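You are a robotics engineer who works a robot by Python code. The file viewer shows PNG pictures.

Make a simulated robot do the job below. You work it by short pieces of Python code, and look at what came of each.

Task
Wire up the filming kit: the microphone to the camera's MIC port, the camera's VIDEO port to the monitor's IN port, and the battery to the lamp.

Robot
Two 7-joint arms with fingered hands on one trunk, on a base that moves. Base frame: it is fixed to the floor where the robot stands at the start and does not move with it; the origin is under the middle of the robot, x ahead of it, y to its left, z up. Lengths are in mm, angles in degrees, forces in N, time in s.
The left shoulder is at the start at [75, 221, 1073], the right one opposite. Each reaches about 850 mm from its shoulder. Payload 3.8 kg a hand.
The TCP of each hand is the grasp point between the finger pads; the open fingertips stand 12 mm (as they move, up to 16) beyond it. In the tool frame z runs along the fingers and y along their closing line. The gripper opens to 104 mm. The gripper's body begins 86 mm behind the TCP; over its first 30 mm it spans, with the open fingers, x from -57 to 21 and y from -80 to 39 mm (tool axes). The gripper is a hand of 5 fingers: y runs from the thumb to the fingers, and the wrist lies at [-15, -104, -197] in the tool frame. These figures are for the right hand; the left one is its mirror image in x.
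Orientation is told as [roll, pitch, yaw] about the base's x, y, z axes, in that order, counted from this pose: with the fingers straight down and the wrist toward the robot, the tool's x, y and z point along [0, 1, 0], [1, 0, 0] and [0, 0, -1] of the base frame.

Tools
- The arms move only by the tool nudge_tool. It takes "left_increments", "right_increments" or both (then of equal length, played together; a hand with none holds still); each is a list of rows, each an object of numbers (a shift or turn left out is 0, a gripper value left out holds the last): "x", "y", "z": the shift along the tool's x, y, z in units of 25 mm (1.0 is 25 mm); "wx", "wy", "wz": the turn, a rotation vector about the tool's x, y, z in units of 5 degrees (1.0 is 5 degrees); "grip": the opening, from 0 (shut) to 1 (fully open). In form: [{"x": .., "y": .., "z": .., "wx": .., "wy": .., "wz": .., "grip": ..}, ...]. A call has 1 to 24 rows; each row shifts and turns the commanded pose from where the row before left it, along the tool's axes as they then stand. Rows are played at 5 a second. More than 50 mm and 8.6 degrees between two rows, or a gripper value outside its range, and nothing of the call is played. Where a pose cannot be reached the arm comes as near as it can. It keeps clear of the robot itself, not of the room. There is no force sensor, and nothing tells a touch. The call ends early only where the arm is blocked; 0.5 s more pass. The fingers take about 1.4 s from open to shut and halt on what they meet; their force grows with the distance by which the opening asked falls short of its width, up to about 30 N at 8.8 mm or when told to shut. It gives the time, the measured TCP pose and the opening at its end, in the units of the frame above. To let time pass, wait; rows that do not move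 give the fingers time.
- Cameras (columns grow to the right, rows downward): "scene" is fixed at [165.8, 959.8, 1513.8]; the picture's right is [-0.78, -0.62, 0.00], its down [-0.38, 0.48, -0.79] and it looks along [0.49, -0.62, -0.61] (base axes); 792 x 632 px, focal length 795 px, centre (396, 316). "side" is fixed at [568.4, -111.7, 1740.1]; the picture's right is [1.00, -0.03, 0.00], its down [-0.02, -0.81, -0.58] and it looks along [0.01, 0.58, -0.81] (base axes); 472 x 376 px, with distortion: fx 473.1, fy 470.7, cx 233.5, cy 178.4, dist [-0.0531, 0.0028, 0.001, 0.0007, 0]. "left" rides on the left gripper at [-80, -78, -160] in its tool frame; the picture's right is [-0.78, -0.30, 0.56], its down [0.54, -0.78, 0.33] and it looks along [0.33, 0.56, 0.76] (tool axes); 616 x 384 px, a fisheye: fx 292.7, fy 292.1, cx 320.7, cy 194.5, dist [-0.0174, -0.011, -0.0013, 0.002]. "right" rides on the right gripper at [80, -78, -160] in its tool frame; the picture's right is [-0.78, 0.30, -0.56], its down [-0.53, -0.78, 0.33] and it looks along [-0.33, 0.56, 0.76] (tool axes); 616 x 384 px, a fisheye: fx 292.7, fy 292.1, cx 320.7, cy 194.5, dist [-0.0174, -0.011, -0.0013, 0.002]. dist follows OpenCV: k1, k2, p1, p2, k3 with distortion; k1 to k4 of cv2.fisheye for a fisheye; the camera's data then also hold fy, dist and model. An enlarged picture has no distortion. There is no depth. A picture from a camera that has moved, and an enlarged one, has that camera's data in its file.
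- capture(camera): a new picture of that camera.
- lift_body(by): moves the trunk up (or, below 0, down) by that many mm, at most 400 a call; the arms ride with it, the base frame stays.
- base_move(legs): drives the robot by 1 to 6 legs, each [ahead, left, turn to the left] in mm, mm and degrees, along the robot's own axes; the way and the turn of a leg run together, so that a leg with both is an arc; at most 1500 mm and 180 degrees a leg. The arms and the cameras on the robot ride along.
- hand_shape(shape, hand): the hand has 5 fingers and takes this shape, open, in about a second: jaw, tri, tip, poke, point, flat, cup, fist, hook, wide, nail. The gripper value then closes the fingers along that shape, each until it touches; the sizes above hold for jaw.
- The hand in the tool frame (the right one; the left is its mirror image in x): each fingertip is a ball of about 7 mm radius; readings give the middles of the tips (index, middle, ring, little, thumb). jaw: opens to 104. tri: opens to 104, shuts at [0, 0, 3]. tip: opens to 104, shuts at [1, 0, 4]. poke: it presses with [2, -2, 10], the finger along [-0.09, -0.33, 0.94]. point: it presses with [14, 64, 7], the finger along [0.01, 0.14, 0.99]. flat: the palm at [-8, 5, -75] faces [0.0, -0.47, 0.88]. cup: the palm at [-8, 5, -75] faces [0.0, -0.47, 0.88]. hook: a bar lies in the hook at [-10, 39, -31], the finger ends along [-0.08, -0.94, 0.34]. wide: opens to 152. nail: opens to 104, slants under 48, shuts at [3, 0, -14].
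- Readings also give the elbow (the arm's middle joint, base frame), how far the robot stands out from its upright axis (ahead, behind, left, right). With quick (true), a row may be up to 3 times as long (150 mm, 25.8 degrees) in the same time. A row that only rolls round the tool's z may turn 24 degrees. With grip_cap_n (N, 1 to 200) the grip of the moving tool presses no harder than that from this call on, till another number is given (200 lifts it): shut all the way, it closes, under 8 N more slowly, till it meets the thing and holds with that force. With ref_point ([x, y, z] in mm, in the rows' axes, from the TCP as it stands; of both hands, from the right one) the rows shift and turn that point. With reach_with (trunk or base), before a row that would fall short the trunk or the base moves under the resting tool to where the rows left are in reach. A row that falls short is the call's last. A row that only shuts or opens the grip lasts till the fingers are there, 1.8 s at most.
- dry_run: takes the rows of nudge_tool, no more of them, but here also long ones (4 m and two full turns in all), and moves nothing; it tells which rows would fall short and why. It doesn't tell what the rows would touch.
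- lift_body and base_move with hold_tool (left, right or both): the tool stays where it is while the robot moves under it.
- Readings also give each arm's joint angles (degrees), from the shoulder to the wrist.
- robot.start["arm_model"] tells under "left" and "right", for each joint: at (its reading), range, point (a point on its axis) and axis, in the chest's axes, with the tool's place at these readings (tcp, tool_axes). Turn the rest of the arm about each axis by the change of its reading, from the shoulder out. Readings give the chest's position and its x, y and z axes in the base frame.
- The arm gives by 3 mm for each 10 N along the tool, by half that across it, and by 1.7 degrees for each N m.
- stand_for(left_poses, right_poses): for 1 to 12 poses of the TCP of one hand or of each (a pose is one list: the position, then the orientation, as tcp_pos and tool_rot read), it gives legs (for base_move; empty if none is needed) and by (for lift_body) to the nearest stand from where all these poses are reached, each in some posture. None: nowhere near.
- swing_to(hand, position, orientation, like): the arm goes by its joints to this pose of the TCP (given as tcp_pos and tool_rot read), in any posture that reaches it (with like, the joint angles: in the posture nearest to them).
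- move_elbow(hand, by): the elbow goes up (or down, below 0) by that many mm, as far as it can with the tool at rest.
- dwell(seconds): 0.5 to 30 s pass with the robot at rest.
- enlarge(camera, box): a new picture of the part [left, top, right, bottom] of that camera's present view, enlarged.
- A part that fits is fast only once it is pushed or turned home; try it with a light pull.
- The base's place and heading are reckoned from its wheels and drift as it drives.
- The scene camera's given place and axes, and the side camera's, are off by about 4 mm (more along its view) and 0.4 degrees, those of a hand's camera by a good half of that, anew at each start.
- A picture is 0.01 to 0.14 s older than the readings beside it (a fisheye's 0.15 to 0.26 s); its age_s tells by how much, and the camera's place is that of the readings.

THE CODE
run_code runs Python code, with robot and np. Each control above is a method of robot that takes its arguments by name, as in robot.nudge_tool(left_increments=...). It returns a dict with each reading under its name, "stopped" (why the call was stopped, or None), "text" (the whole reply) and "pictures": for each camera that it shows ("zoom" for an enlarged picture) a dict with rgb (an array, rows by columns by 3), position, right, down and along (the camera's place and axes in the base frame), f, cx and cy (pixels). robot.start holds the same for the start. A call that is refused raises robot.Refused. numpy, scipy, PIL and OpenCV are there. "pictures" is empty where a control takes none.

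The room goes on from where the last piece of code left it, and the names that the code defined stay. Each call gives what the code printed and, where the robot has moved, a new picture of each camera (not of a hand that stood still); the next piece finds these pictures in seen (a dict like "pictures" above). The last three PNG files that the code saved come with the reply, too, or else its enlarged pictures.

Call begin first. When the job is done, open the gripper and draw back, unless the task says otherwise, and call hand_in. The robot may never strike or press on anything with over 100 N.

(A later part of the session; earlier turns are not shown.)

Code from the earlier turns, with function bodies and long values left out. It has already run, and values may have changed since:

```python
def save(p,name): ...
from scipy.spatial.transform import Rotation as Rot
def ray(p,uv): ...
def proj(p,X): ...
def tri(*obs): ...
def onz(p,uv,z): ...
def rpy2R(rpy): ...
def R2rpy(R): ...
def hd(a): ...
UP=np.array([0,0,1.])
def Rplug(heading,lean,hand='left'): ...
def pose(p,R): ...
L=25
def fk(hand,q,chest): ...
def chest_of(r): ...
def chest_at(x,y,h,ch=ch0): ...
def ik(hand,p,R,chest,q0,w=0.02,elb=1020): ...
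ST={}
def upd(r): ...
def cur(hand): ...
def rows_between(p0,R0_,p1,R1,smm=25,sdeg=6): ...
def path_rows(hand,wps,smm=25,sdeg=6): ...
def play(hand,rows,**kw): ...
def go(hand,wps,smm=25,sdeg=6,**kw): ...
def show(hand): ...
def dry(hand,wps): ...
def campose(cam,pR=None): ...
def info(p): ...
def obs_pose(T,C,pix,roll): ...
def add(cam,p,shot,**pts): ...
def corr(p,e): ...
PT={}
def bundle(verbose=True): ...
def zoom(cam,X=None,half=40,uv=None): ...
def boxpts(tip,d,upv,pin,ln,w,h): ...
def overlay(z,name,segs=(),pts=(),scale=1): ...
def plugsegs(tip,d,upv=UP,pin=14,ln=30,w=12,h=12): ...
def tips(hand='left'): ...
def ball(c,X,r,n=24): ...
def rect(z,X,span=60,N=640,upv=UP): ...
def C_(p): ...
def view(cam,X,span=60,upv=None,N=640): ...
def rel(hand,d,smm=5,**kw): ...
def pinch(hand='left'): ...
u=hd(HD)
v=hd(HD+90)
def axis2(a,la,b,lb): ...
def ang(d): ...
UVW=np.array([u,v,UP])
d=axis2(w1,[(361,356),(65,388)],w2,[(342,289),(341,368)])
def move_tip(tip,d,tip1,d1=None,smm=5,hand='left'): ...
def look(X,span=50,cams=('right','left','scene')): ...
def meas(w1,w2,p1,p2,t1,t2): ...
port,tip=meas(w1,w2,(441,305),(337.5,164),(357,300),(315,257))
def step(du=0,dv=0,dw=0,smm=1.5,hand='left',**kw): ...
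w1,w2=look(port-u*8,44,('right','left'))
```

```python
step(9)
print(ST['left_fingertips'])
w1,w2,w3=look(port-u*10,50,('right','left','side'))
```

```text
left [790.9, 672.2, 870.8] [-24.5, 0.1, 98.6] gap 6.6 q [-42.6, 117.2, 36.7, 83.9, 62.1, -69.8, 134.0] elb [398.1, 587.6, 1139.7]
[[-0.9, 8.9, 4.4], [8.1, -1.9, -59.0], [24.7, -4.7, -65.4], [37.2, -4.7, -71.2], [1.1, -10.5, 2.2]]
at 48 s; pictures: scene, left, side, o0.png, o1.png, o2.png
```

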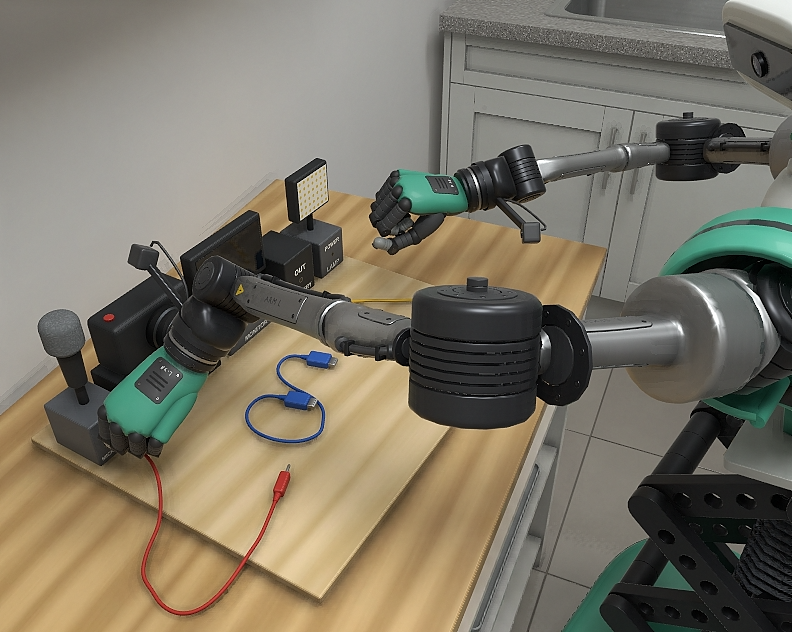

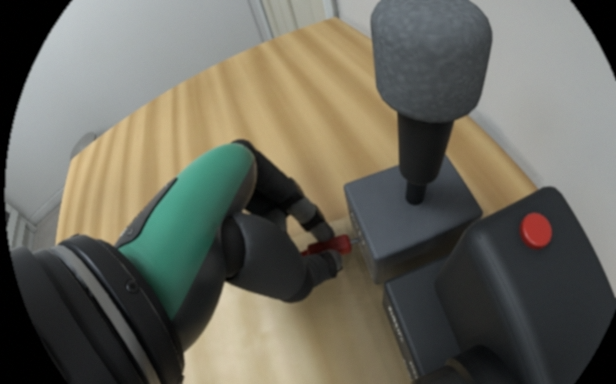

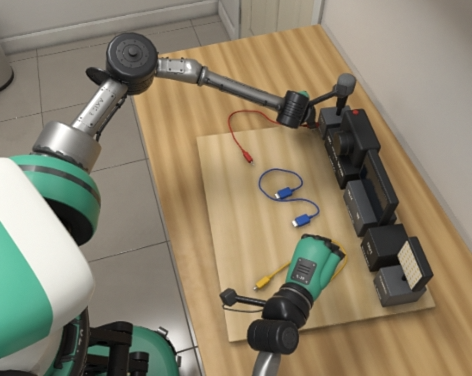

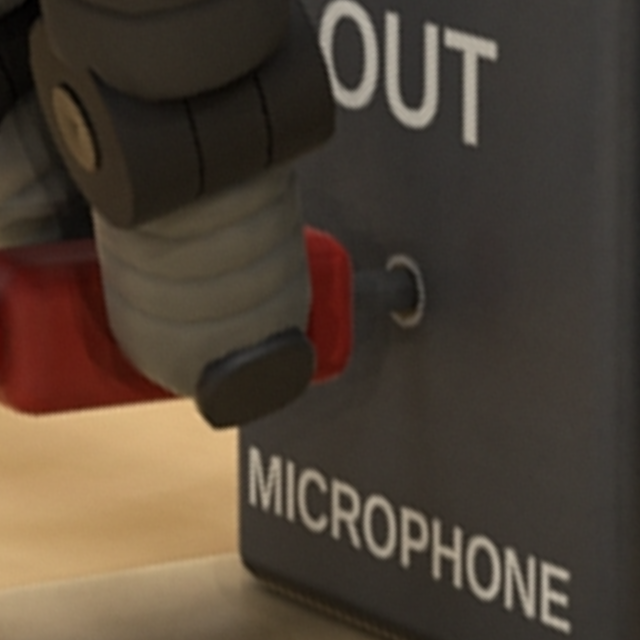

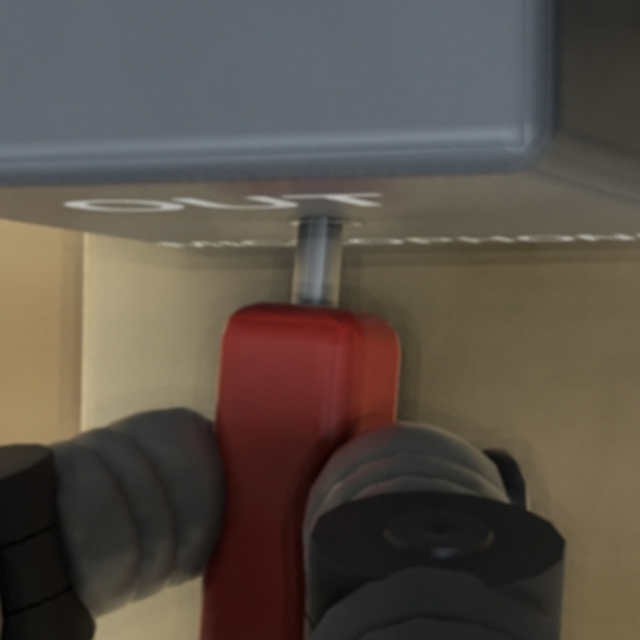

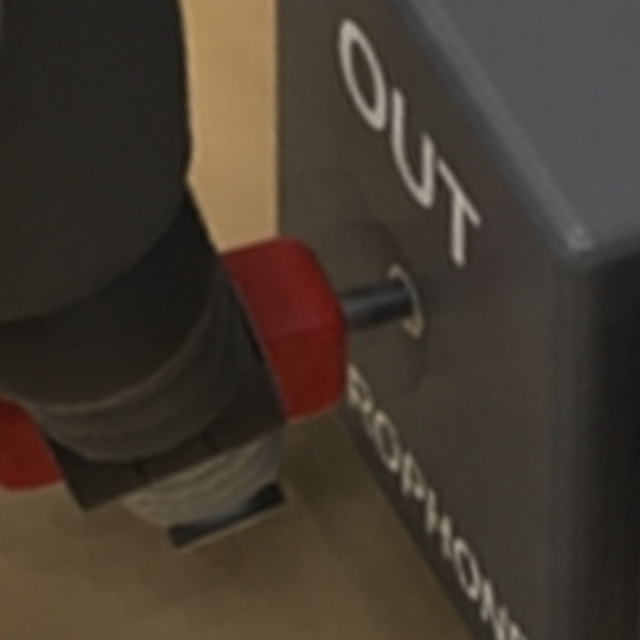

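```python
step(0,-1.1,0);step(4,smm=1)
print(ST['left_fingertips'])
w1,w2,w3=look(port-u*10,50,('right','left','side'))
```

```text
left [791.0, 672.0, 870.9] [-24.5, 0.1, 98.6] gap 6.6 q [-42.6, 117.2, 36.8, 83.9, 62.1, -69.8, 134.0] elb [398.1, 587.6, 1139.7]
left [792.2, 670.5, 870.7] [-24.5, -0.1, 98.7] gap 6.6 q [-43.1, 117.8, 36.9, 83.1, 62.6, -69.6, 133.9] elb [403.7, 583.4, 1145.8]
[[-0.9, 8.9, 4.4], [8.1, -1.9, -59.0], [24.7, -4.7, -65.4], [37.2, -4.7, -71.2], [1.1, -10.5, 2.2]]
at 50 s; pictures: scene, side, o0.png, o1.png, o2.png
```

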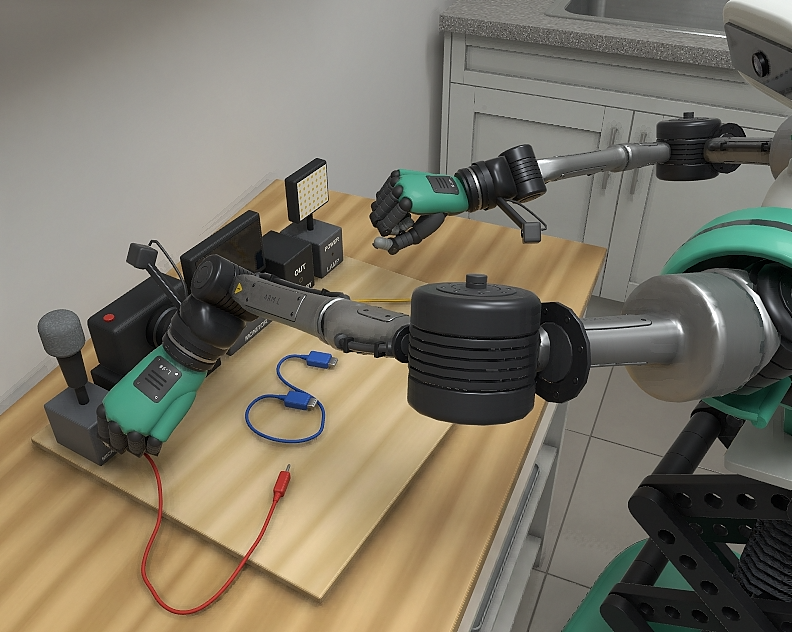

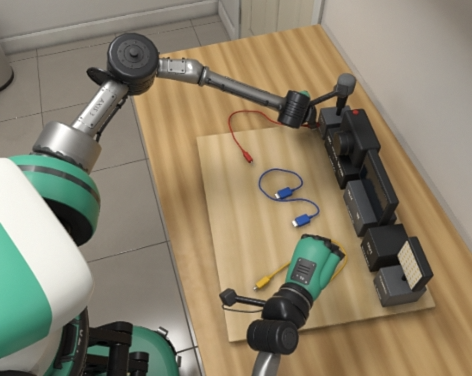

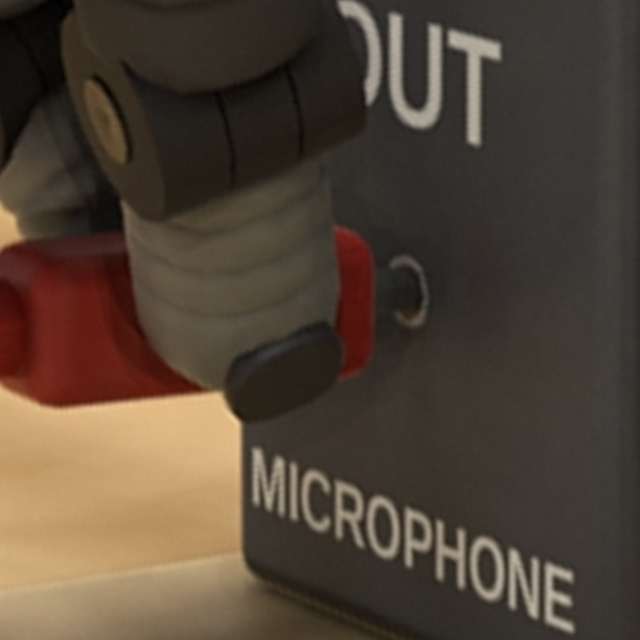

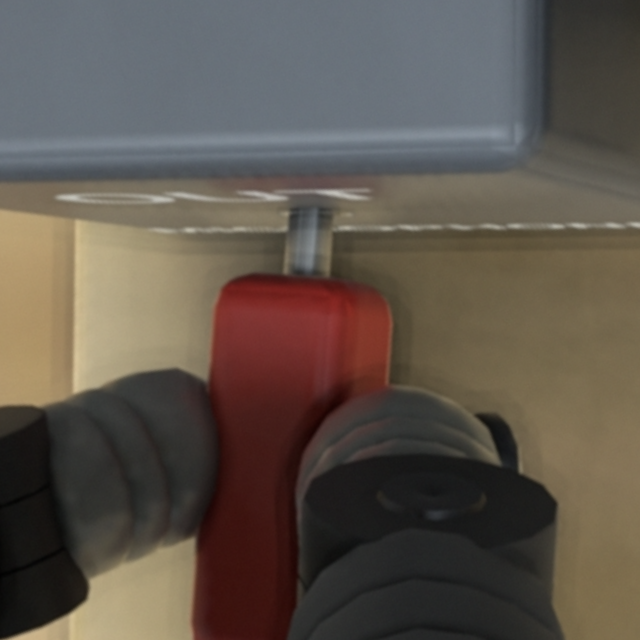

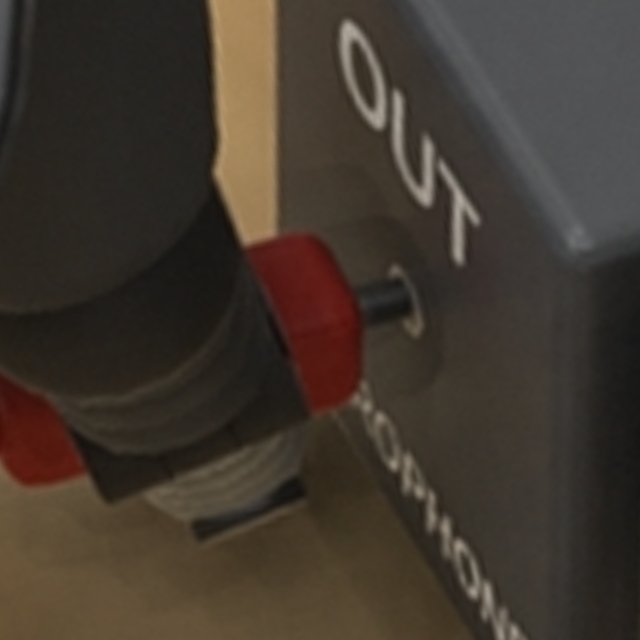

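```python
def swing_about(X,axis,deg,extra=np.zeros(3),hand='left'):
    p,R=cur(hand);Q=Rot.from_rotvec(np.array(axis)*np.radians(deg)).as_matrix()
    return go(hand,[(X+Q@(p-X)+extra,Q@R)],smm=1.5,sdeg=1)
swing_about(port,UP,3.5)
print(ST['left_fingertips'])
def look(X,span=50,cams=('right','left','side')):
    W=[view(c,X,span,upv=(u if c=='left' else None)) for c in cams]
    for i,w in enumerate(W): overlay(w,f'o{i}.png')
    return W
w1,w2,w3=look(port-u*12,56)
```

```text
left [795.5, 670.1, 870.4] [-24.3, -0.1, 101.9] gap 6.6 q [-44.3, 120.0, 37.4, 81.5, 64.1, -71.6, 136.5] elb [415.3, 577.1, 1146.1]
[[-0.9, 8.9, 4.4], [8.1, -1.9, -59.0], [24.7, -4.7, -65.4], [37.2, -4.7, -71.2], [0.4, -11.0, 1.9]]
at 51 s; pictures: scene, left, side, o0.png, o1.png, o2.png
```

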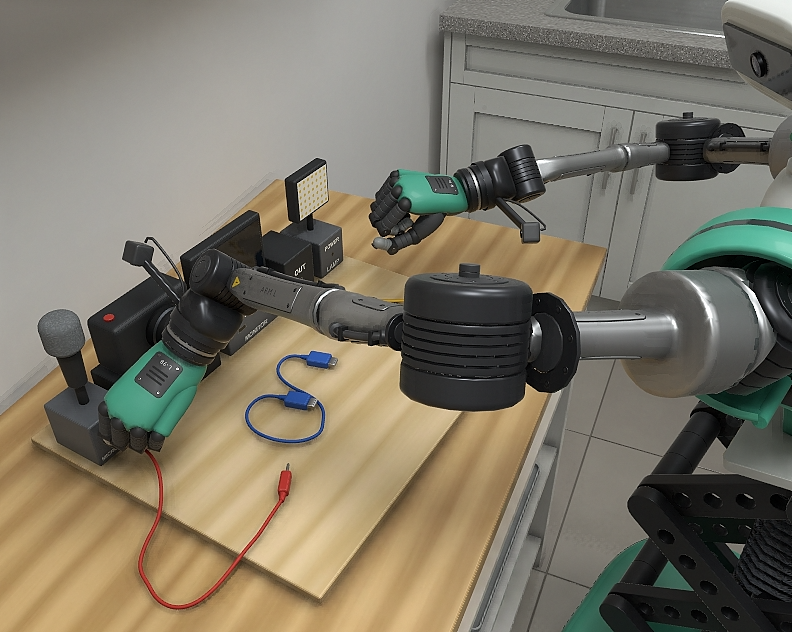

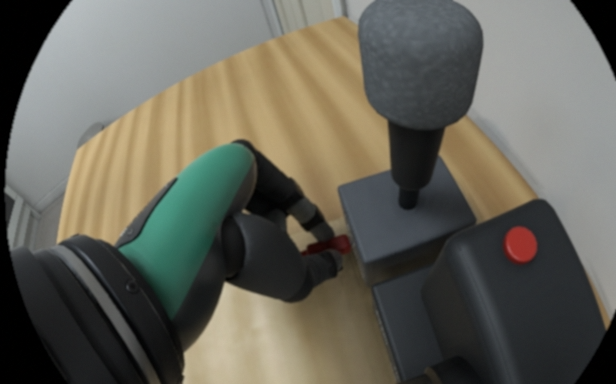

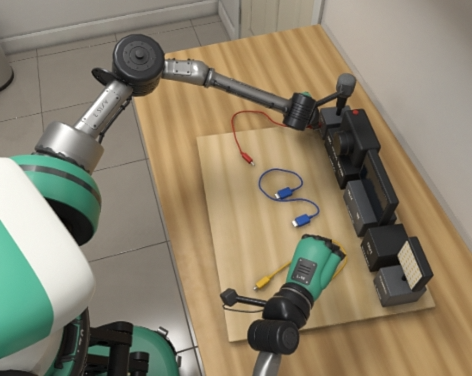

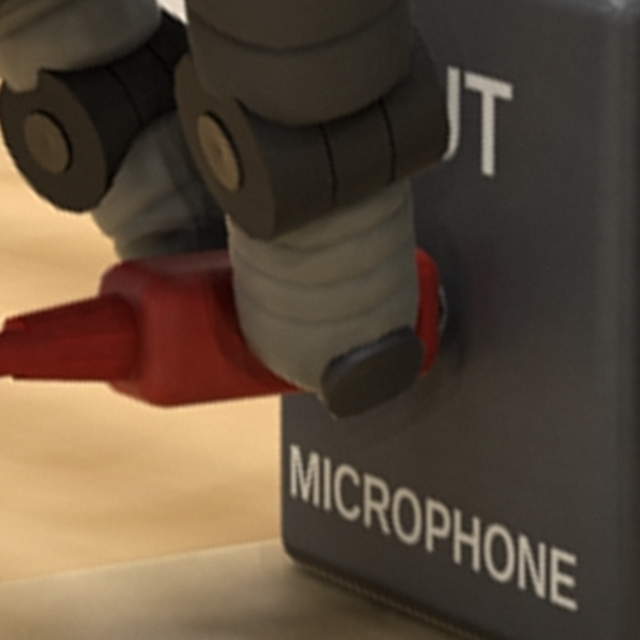

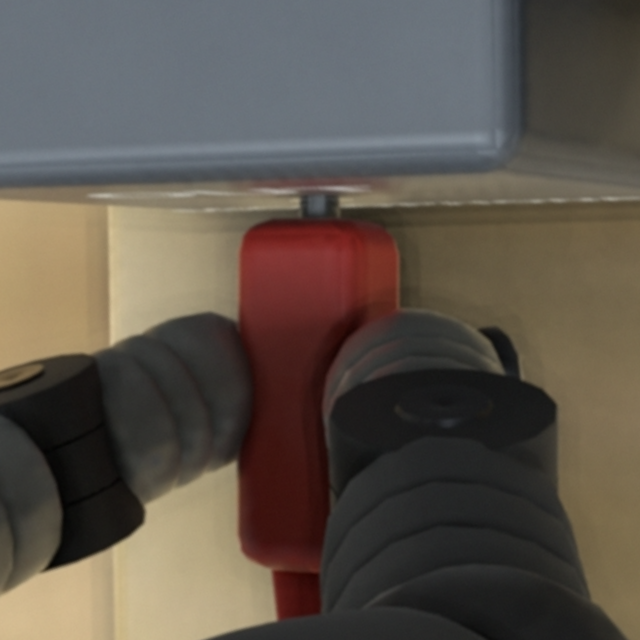

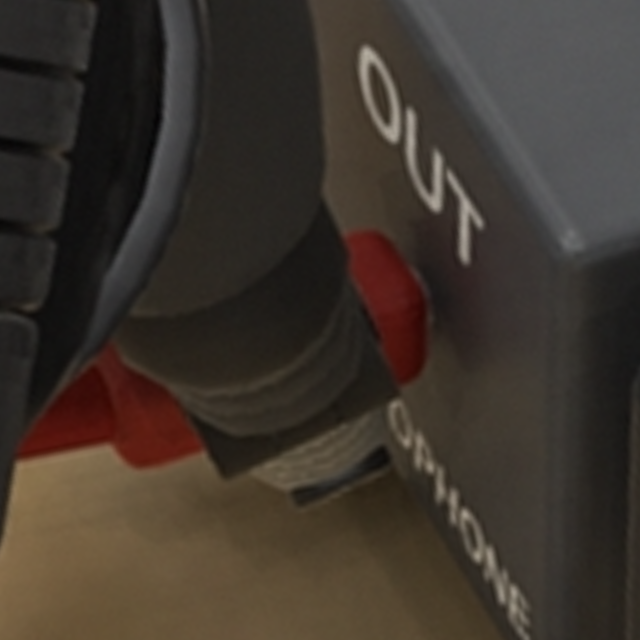

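```python
step(3,-0.2,smm=1)
print(ST['left_fingertips'])
w1,w2,w3=look(port-u*12,56)
```

```text
left [797.1, 670.7, 870.8] [-24.2, -0.2, 101.9] gap 6.6 q [-44.9, 120.6, 37.5, 80.7, 64.5, -71.3, 136.3] elb [414.1, 575.4, 1144.7]
[[-0.9, 8.9, 4.4], [8.1, -1.9, -59.0], [24.7, -4.7, -65.4], [37.2, -4.7, -71.2], [0.4, -11.0, 1.9]]
at 52 s; pictures: scene, side, o0.png, o1.png, o2.png
```

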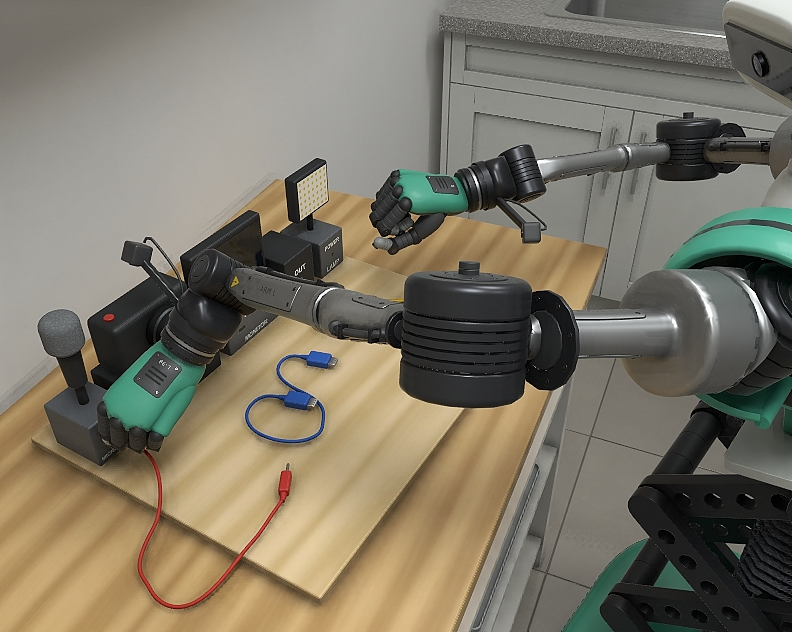

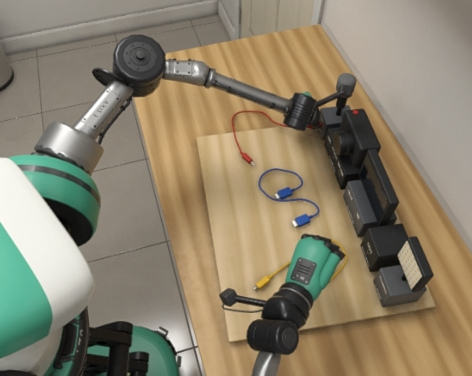

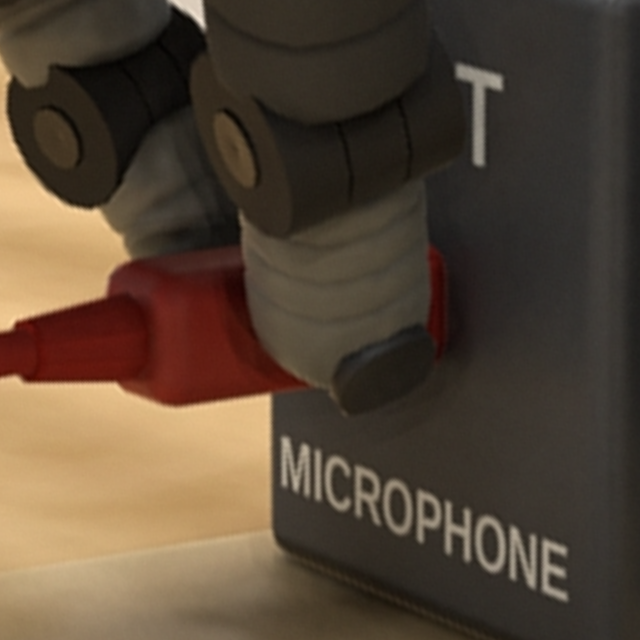

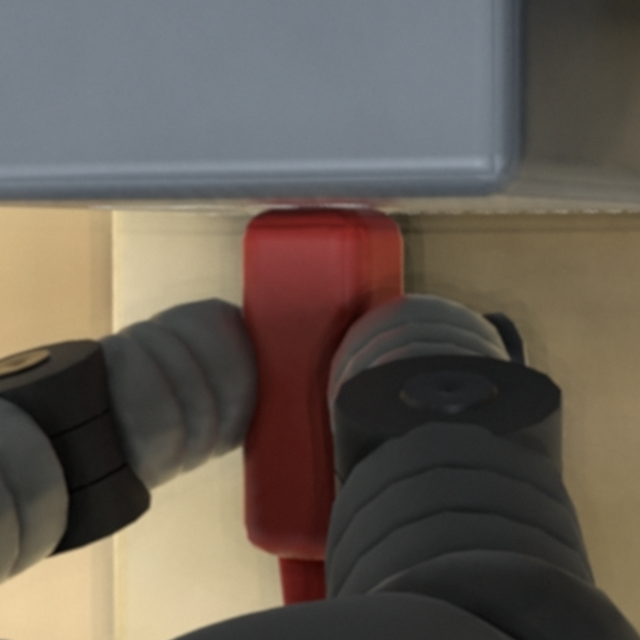

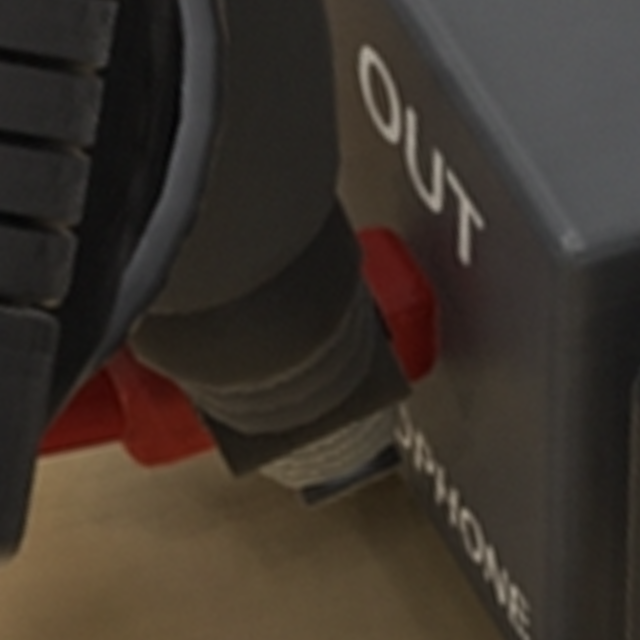

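```python
def redmask(im,col='r'):
    a=im.astype(float);r_,g,b=a[...,0],a[...,1],a[...,2]
    if col=='r': return np.clip((r_-1.7*g)/20,0,1)
    if col=='b': return np.clip((b-1.5*r_)/20,0,1)
    return np.clip(((r_+g)/2-2.6*b)/20,0,1)
def front(w,col='r',rows=(290,350)):
    m=redmask(w['rgb'],col)[rows[0]:rows[1]]
    return np.mean([np.nonzero(x>0.5)[0].max() for x in m if (x>0.5).any()])
f0=front(w3)
step(2,0,smm=1)
w1,w2,w3=look(port-u*12,56)
print(f0,front(w3),'px per mm',640/56)
```

```text
left [797.5, 670.8, 870.8] [-24.2, -0.2, 101.9] gap 6.6 q [-45.1, 120.8, 37.6, 80.4, 64.6, -71.3, 136.3] elb [416.2, 573.8, 1145.4]
436.23333333333335 436.01666666666665 px per mm 11.428571428571429
at 53 s; pictures: scene, side, o0.png, o1.png, o2.png
```

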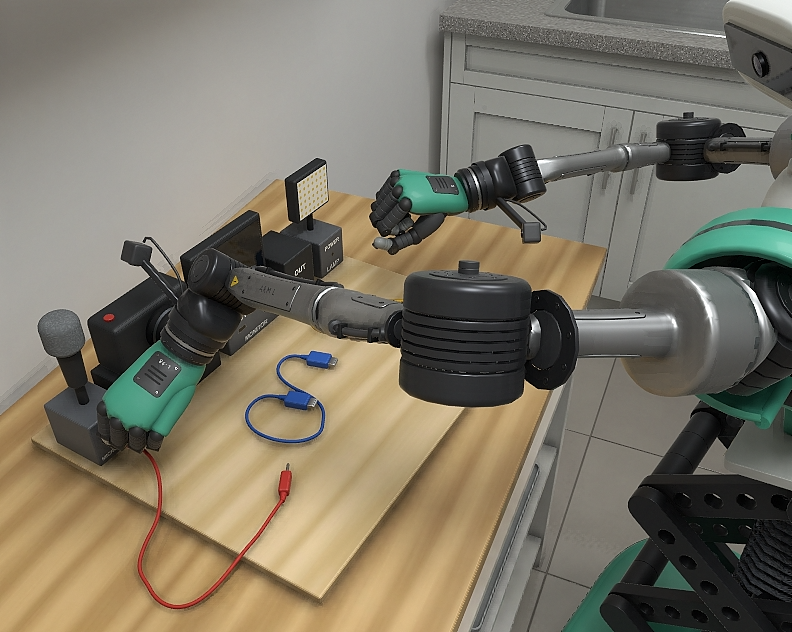

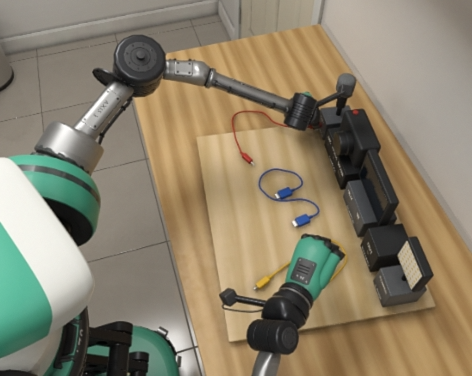

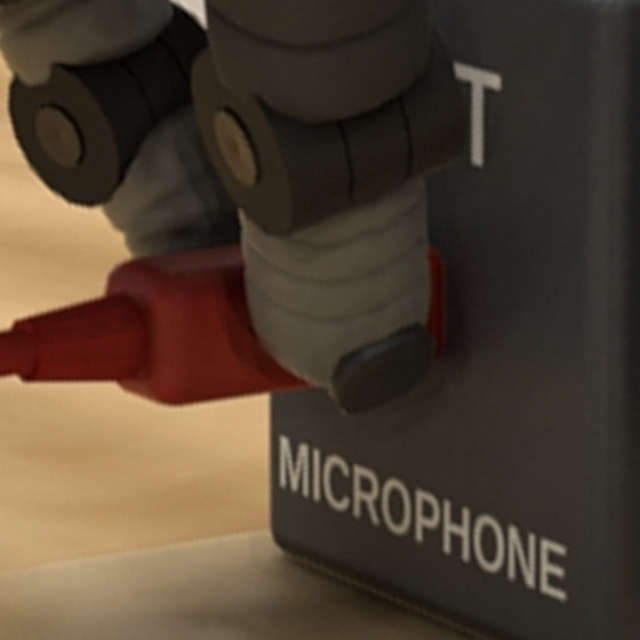

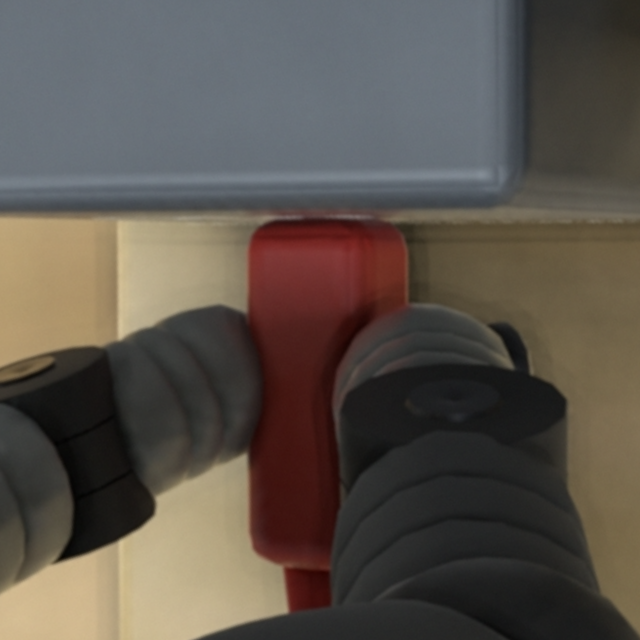

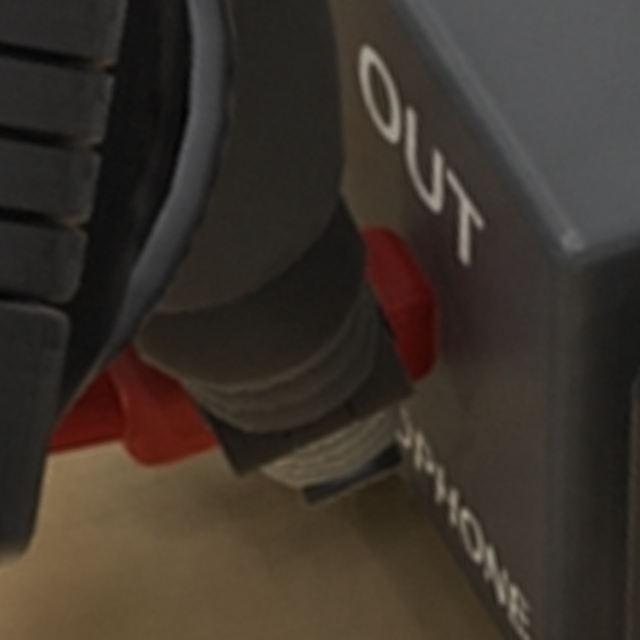

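```python
step(-6,smm=2)
w=view('side',port-u*12,56);print('unloaded',front(w))
step(-3,smm=1)
w1,w2,w3=look(port-u*12,56);print('light pull',front(w3),ST['left_fingertips'])
```

```text
left [795.2, 670.2, 869.2] [-24.5, -0.3, 101.8] gap 6.1 q [-44.3, 119.9, 37.3, 81.6, 63.9, -71.4, 136.6] elb [412.2, 578.8, 1142.9]
unloaded 436.56666666666666
left [794.3, 669.4, 870.5] [-24.5, -0.1, 102.1] gap 6.0 q [-44.1, 119.9, 37.2, 82.1, 63.8, -71.9, 137.2] elb [409.7, 578.6, 1149.8]
light pull 437.3833333333333 [[-0.9, 9.8, 4.2], [8.1, -1.9, -59.0], [24.7, -4.7, -65.4], [37.2, -4.7, -71.2], [-2.1, -11.5, 2.7]]
at 54 s; pictures: scene, side, o0.png, o1.png, o2.png
```

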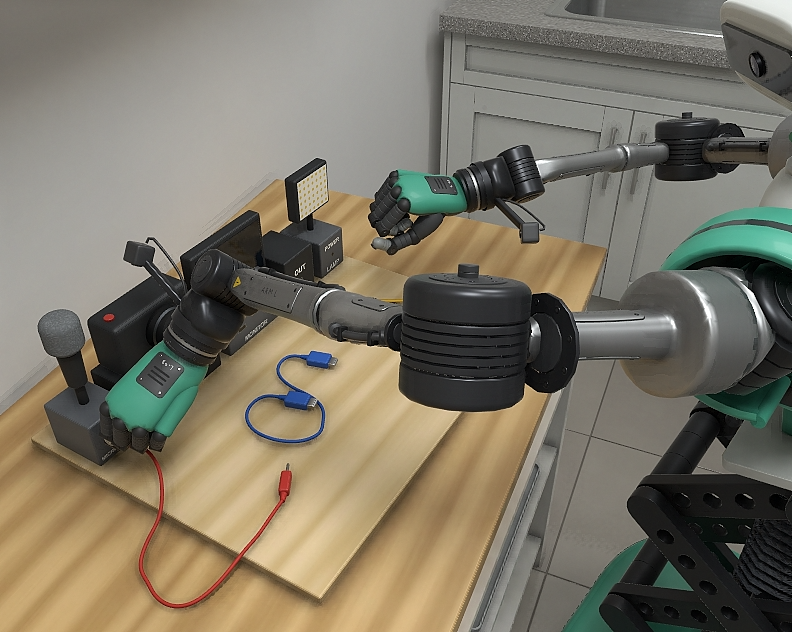

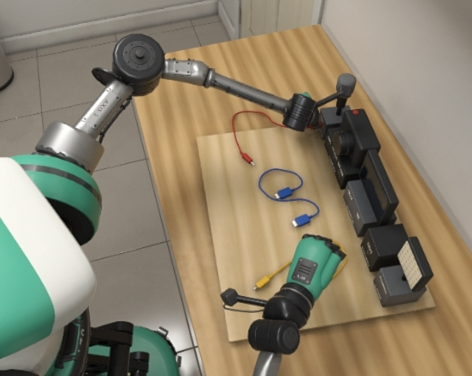

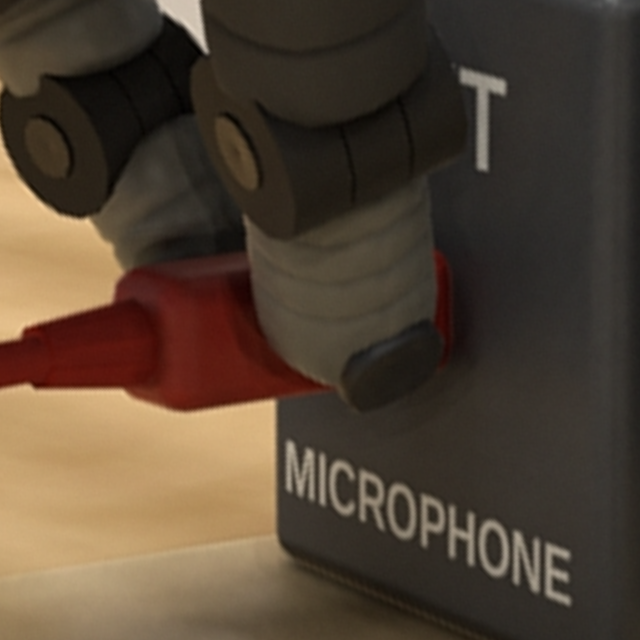

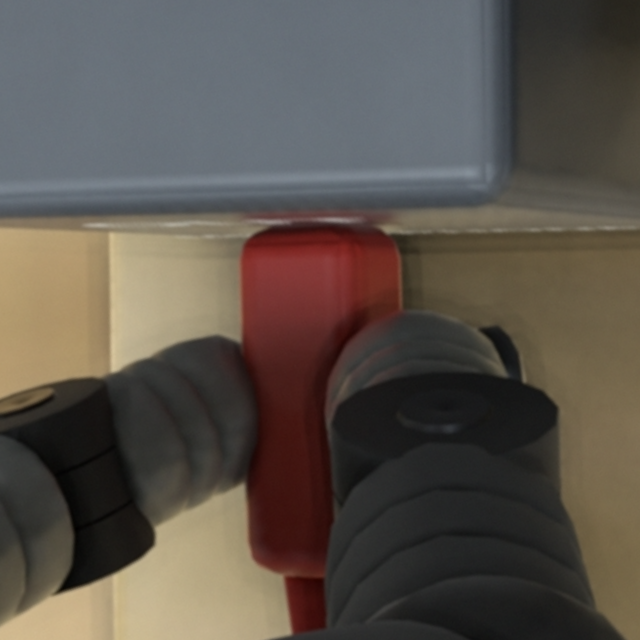

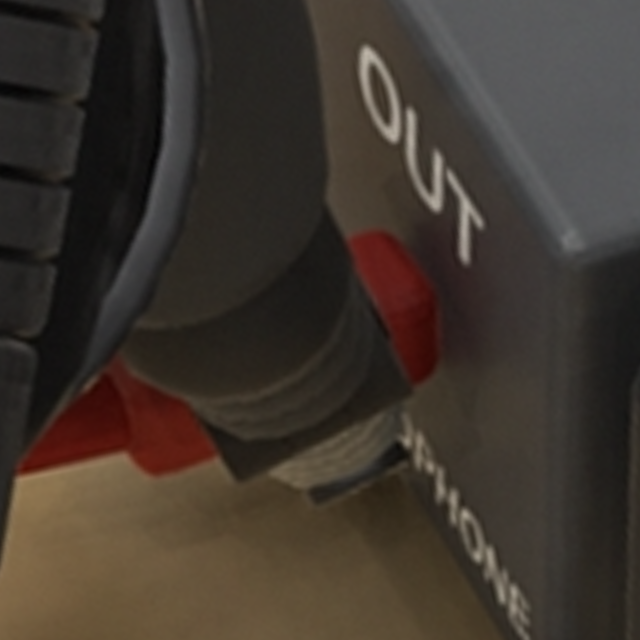

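```python
step(0.7)
upd(robot.nudge_tool(left_increments=[{'grip':0.25},{}]));show('left')
step(-4,0,25,smm=6)
p,R=cur('left')
go('left',[(p-u*60+UP*40,R)],smm=15)
w1=view('right',PT['micout']-u*12,70);overlay(w1,'o0.png')
w3=view('side',port-u*12,56);print(front(w3))
gB=np.array([630,590,840.])
w2=view('scene',gB,90);overlay(w2,'o1.png')
w4=view('right',gB,90);overlay(w4,'o2.png')
```

```text
left [794.3, 669.2, 870.5] [-24.5, -0.1, 102.1] gap 6.0 q [-44.1, 119.9, 37.2, 82.1, 63.8, -71.9, 137.2] elb [409.7, 578.6, 1149.8]
left [795.7, 670.2, 869.8] [-24.5, -0.2, 102.2] gap 28.6 q [-44.4, 120.2, 37.3, 81.6, 64.1, -71.7, 137.2] elb [413.2, 578.5, 1146.3]
left [792.0, 668.3, 895.6] [-24.5, -0.2, 102.2] gap 28.5 q [-40.5, 118.9, 37.5, 83.3, 64.3, -74.6, 135.0] elb [403.7, 581.9, 1151.2]
left [730.8, 661.4, 935.5] [-24.9, 0.0, 102.1] gap 28.5 q [-25.1, 105.2, 34.9, 99.5, 57.4, -86.5, 132.2] elb [340.5, 612.4, 1135.7]
436.6333333333333
at 59 s; pictures: scene, left, side, o0.png, o1.png, o2.png
```

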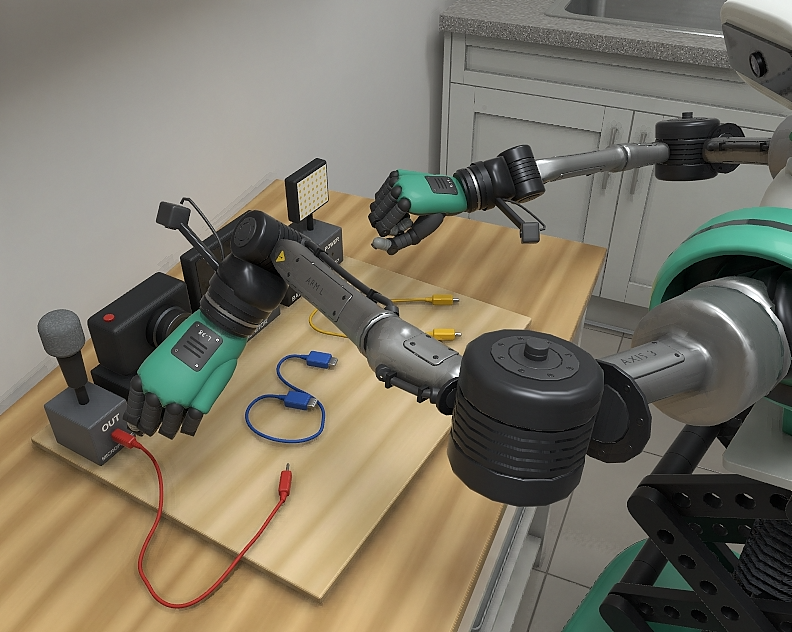

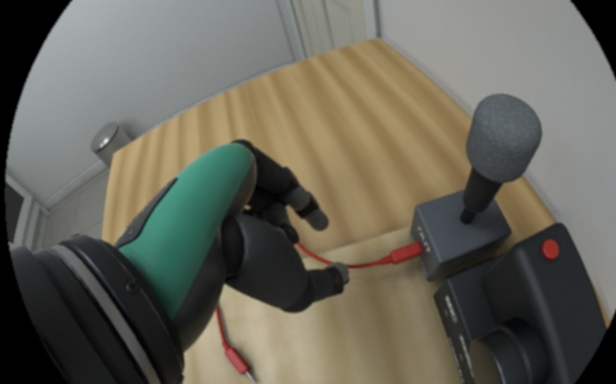

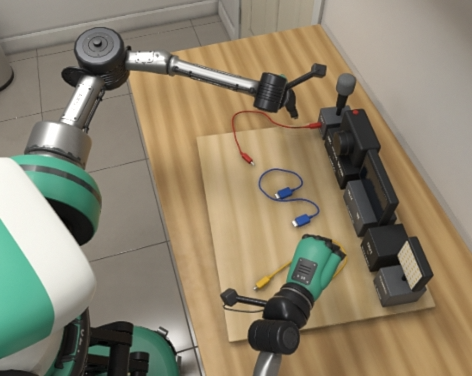

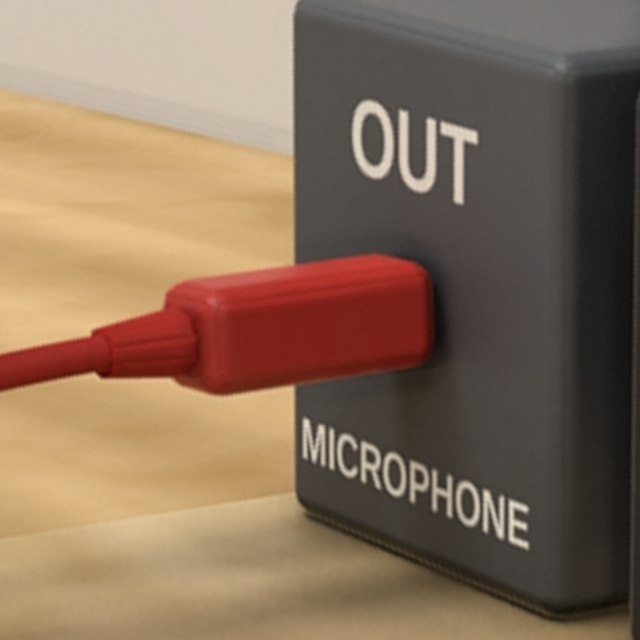

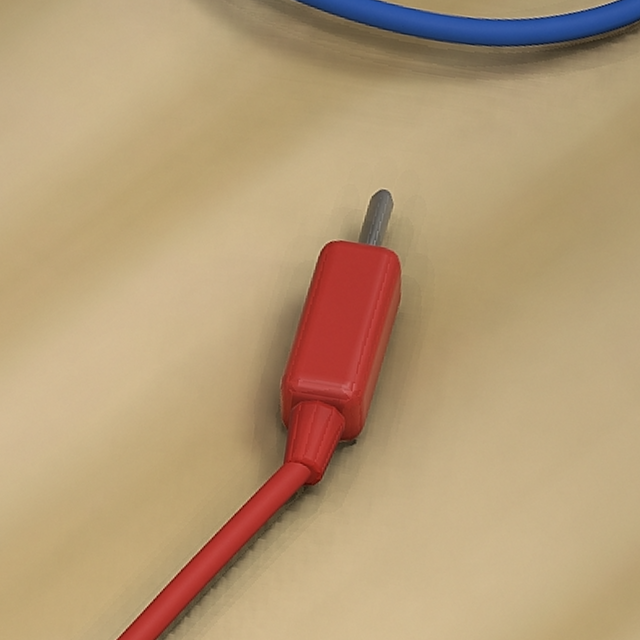

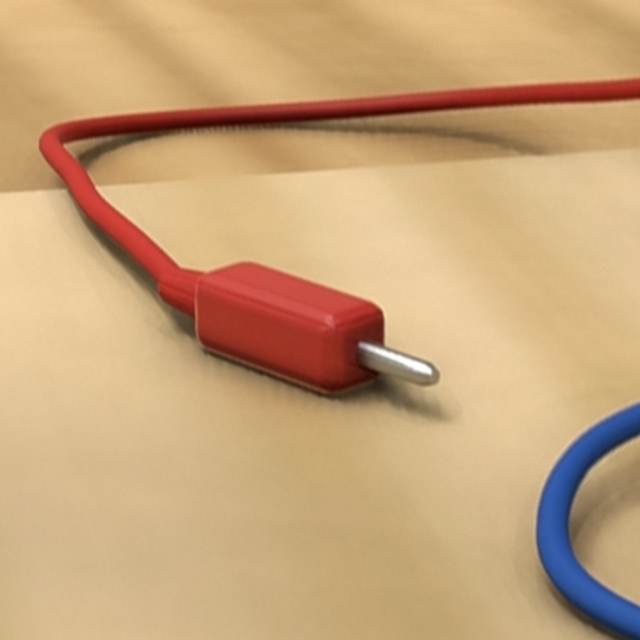

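```python
tB=tri((w2,(385,191)),(w4,(436,377)));rB=tri((w2,(302,470)),(w4,(162,286)));print(tB,rB)
d=tB[0]-rB[0];hB=ang(d/np.linalg.norm(d))[0];print(hB,np.linalg.norm(d))
RB=Rplug(hB,L);gB=tB[0]-hd(hB)*32;gB[2]=843
PIN=np.array([-0.5,0.5,3.2])
pB=gB-RB@PIN
wps=[(pB+[20,10,75],RB),(pB+[0,0,14],RB)]
dry('left',wps)
go('left',wps[:1],smm=15,sdeg=5);go('left',wps[1:],smm=10)
print(pB,tips()[[0,4]])
w1=view('right',gB,80);w2=view('left',gB,80)
for i,w in enumerate((w1,w2)):
    overlay(w,f'o{i}.png',ball(w,tips()[0],7)+ball(w,tips()[4],7)+plugsegs(tB[0],hd(hB),w=11,h=11),[gB])
```

```text
(array([643.35, 567.01, 839.67]), array([0.15, 0.15])) (array([609.46, 609.29, 839.61]), array([0.77, 0.77]))
-51.29 54.184622999576646
every row is in reach
left fingertips at the last pose, as now bent (base frame): [[639.0, 604.0, 856.0], [602.0, 612.0, 898.0], [589.0, 624.0, 899.0], [580.0, 634.0, 900.0], [607.0, 579.0, 856.0]]
left [642.7, 602.1, 921.1] [-24.8, -0.1, 38.9] gap 28.5 q [-19.6, 57.0, 54.8, 119.6, 64.2, -74.5, 48.0] elb [202.5, 592.1, 948.0]
left [621.5, 593.2, 856.1] [-25.0, 0.1, 38.4] gap 28.5 q [-23.6, 47.4, 51.2, 123.2, 59.1, -68.7, 44.5] elb [170.4, 565.1, 921.7]
[621.82 593.07 845.69] [[637.63 604.56 852.72]
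 [605.79 578.88 853.95]]
at 64 s; pictures: scene, left, side, o0.png, o1.png
```

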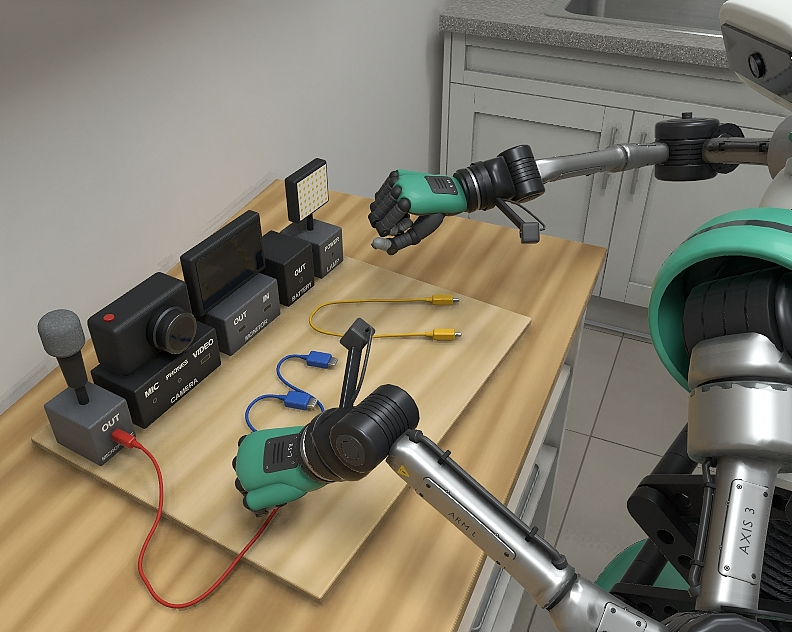

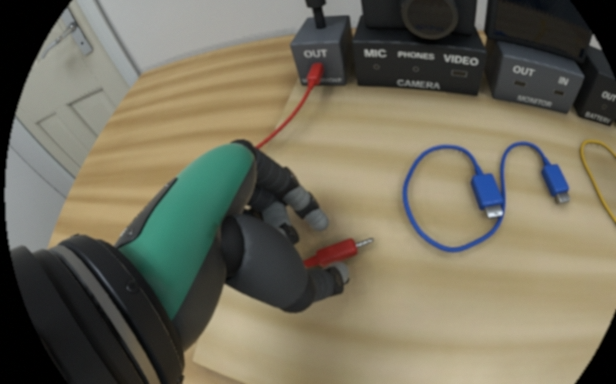

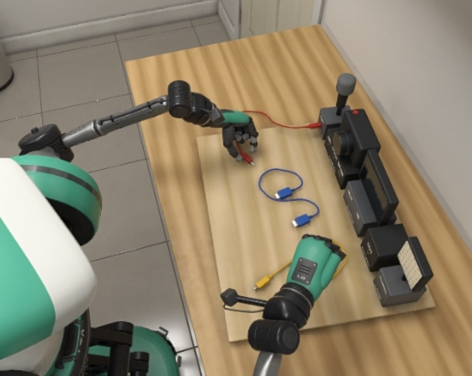

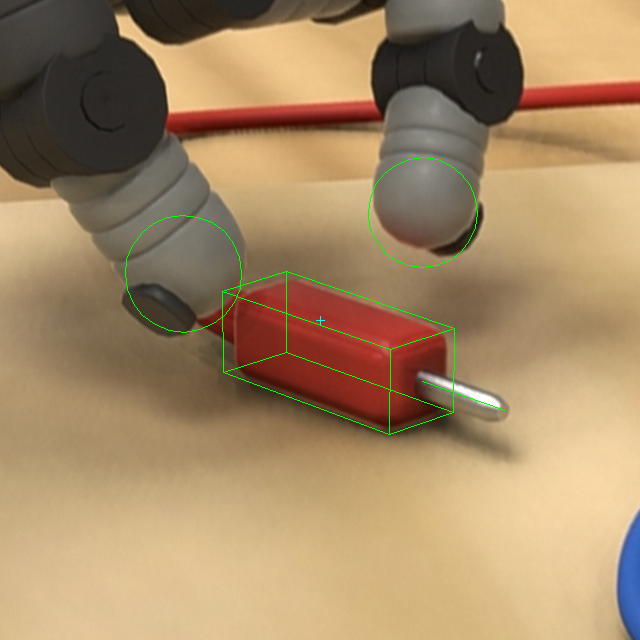

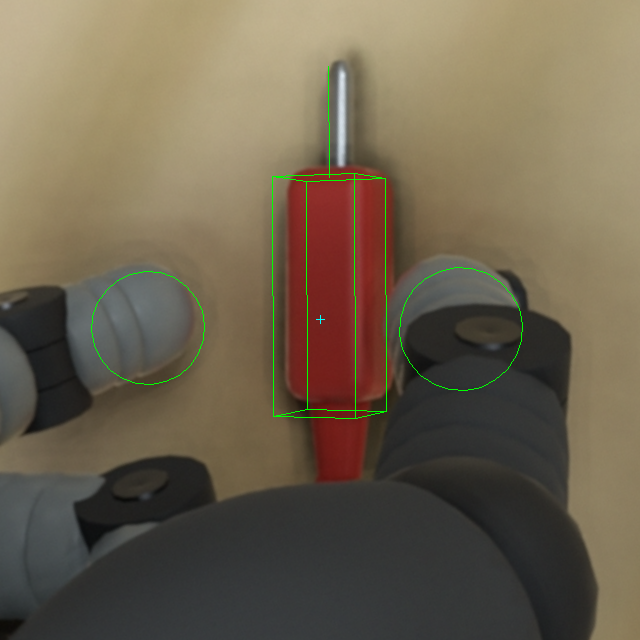

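```python
pB2=pB-RB[:,1]*2.0
upd(robot.nudge_tool(left_increments=[{'grip':0.21}]))
go('left',[(pB2+[0,0,5],RB)],smm=4);go('left',[(pB2+[0,0,-0.5],RB)],smm=2)
w1=view('right',gB,70);overlay(w1,'o0.png')
upd(robot.nudge_tool(left_increments=[{'grip':0.0},{},{}],grip_cap_n=12));show('left')
upd(robot.nudge_tool(left_increments=[{'grip':0.0},{},{}],grip_cap_n=22));show('left');print(ST['left_fingertips'])
w1=view('right',gB,70);w2=view('left',gB,70);overlay(w1,'o1.png');overlay(w2,'o2.png')
```

```text
left [620.3, 592.4, 851.3] [-25.1, -0.3, 38.8] gap 19.6 q [-24.0, 46.3, 50.8, 123.8, 57.9, -67.8, 44.6] elb [165.9, 559.9, 918.9]
left [619.6, 592.0, 847.3] [-25.0, 0.4, 38.7] gap 19.7 q [-23.9, 46.3, 50.1, 123.2, 57.9, -67.5, 44.4] elb [165.9, 559.9, 918.9]
left [619.3, 591.6, 846.9] [-24.9, 0.3, 38.8] gap 9.4 q [-24.0, 46.3, 50.1, 123.2, 58.0, -67.6, 44.5] elb [165.9, 559.9, 918.9]
left [619.4, 591.7, 846.9] [-24.9, 0.3, 38.9] gap 8.7 q [-23.9, 46.3, 50.1, 123.2, 57.9, -67.6, 44.5] elb [165.9, 559.9, 918.9]
[[-0.4, 8.4, 4.2], [8.0, -3.2, -57.6], [24.5, -5.7, -65.4], [36.5, -5.8, -69.4], [0.4, -12.3, 1.9]]
at 69 s; pictures: scene, left, side, o0.png, o1.png, o2.png
```

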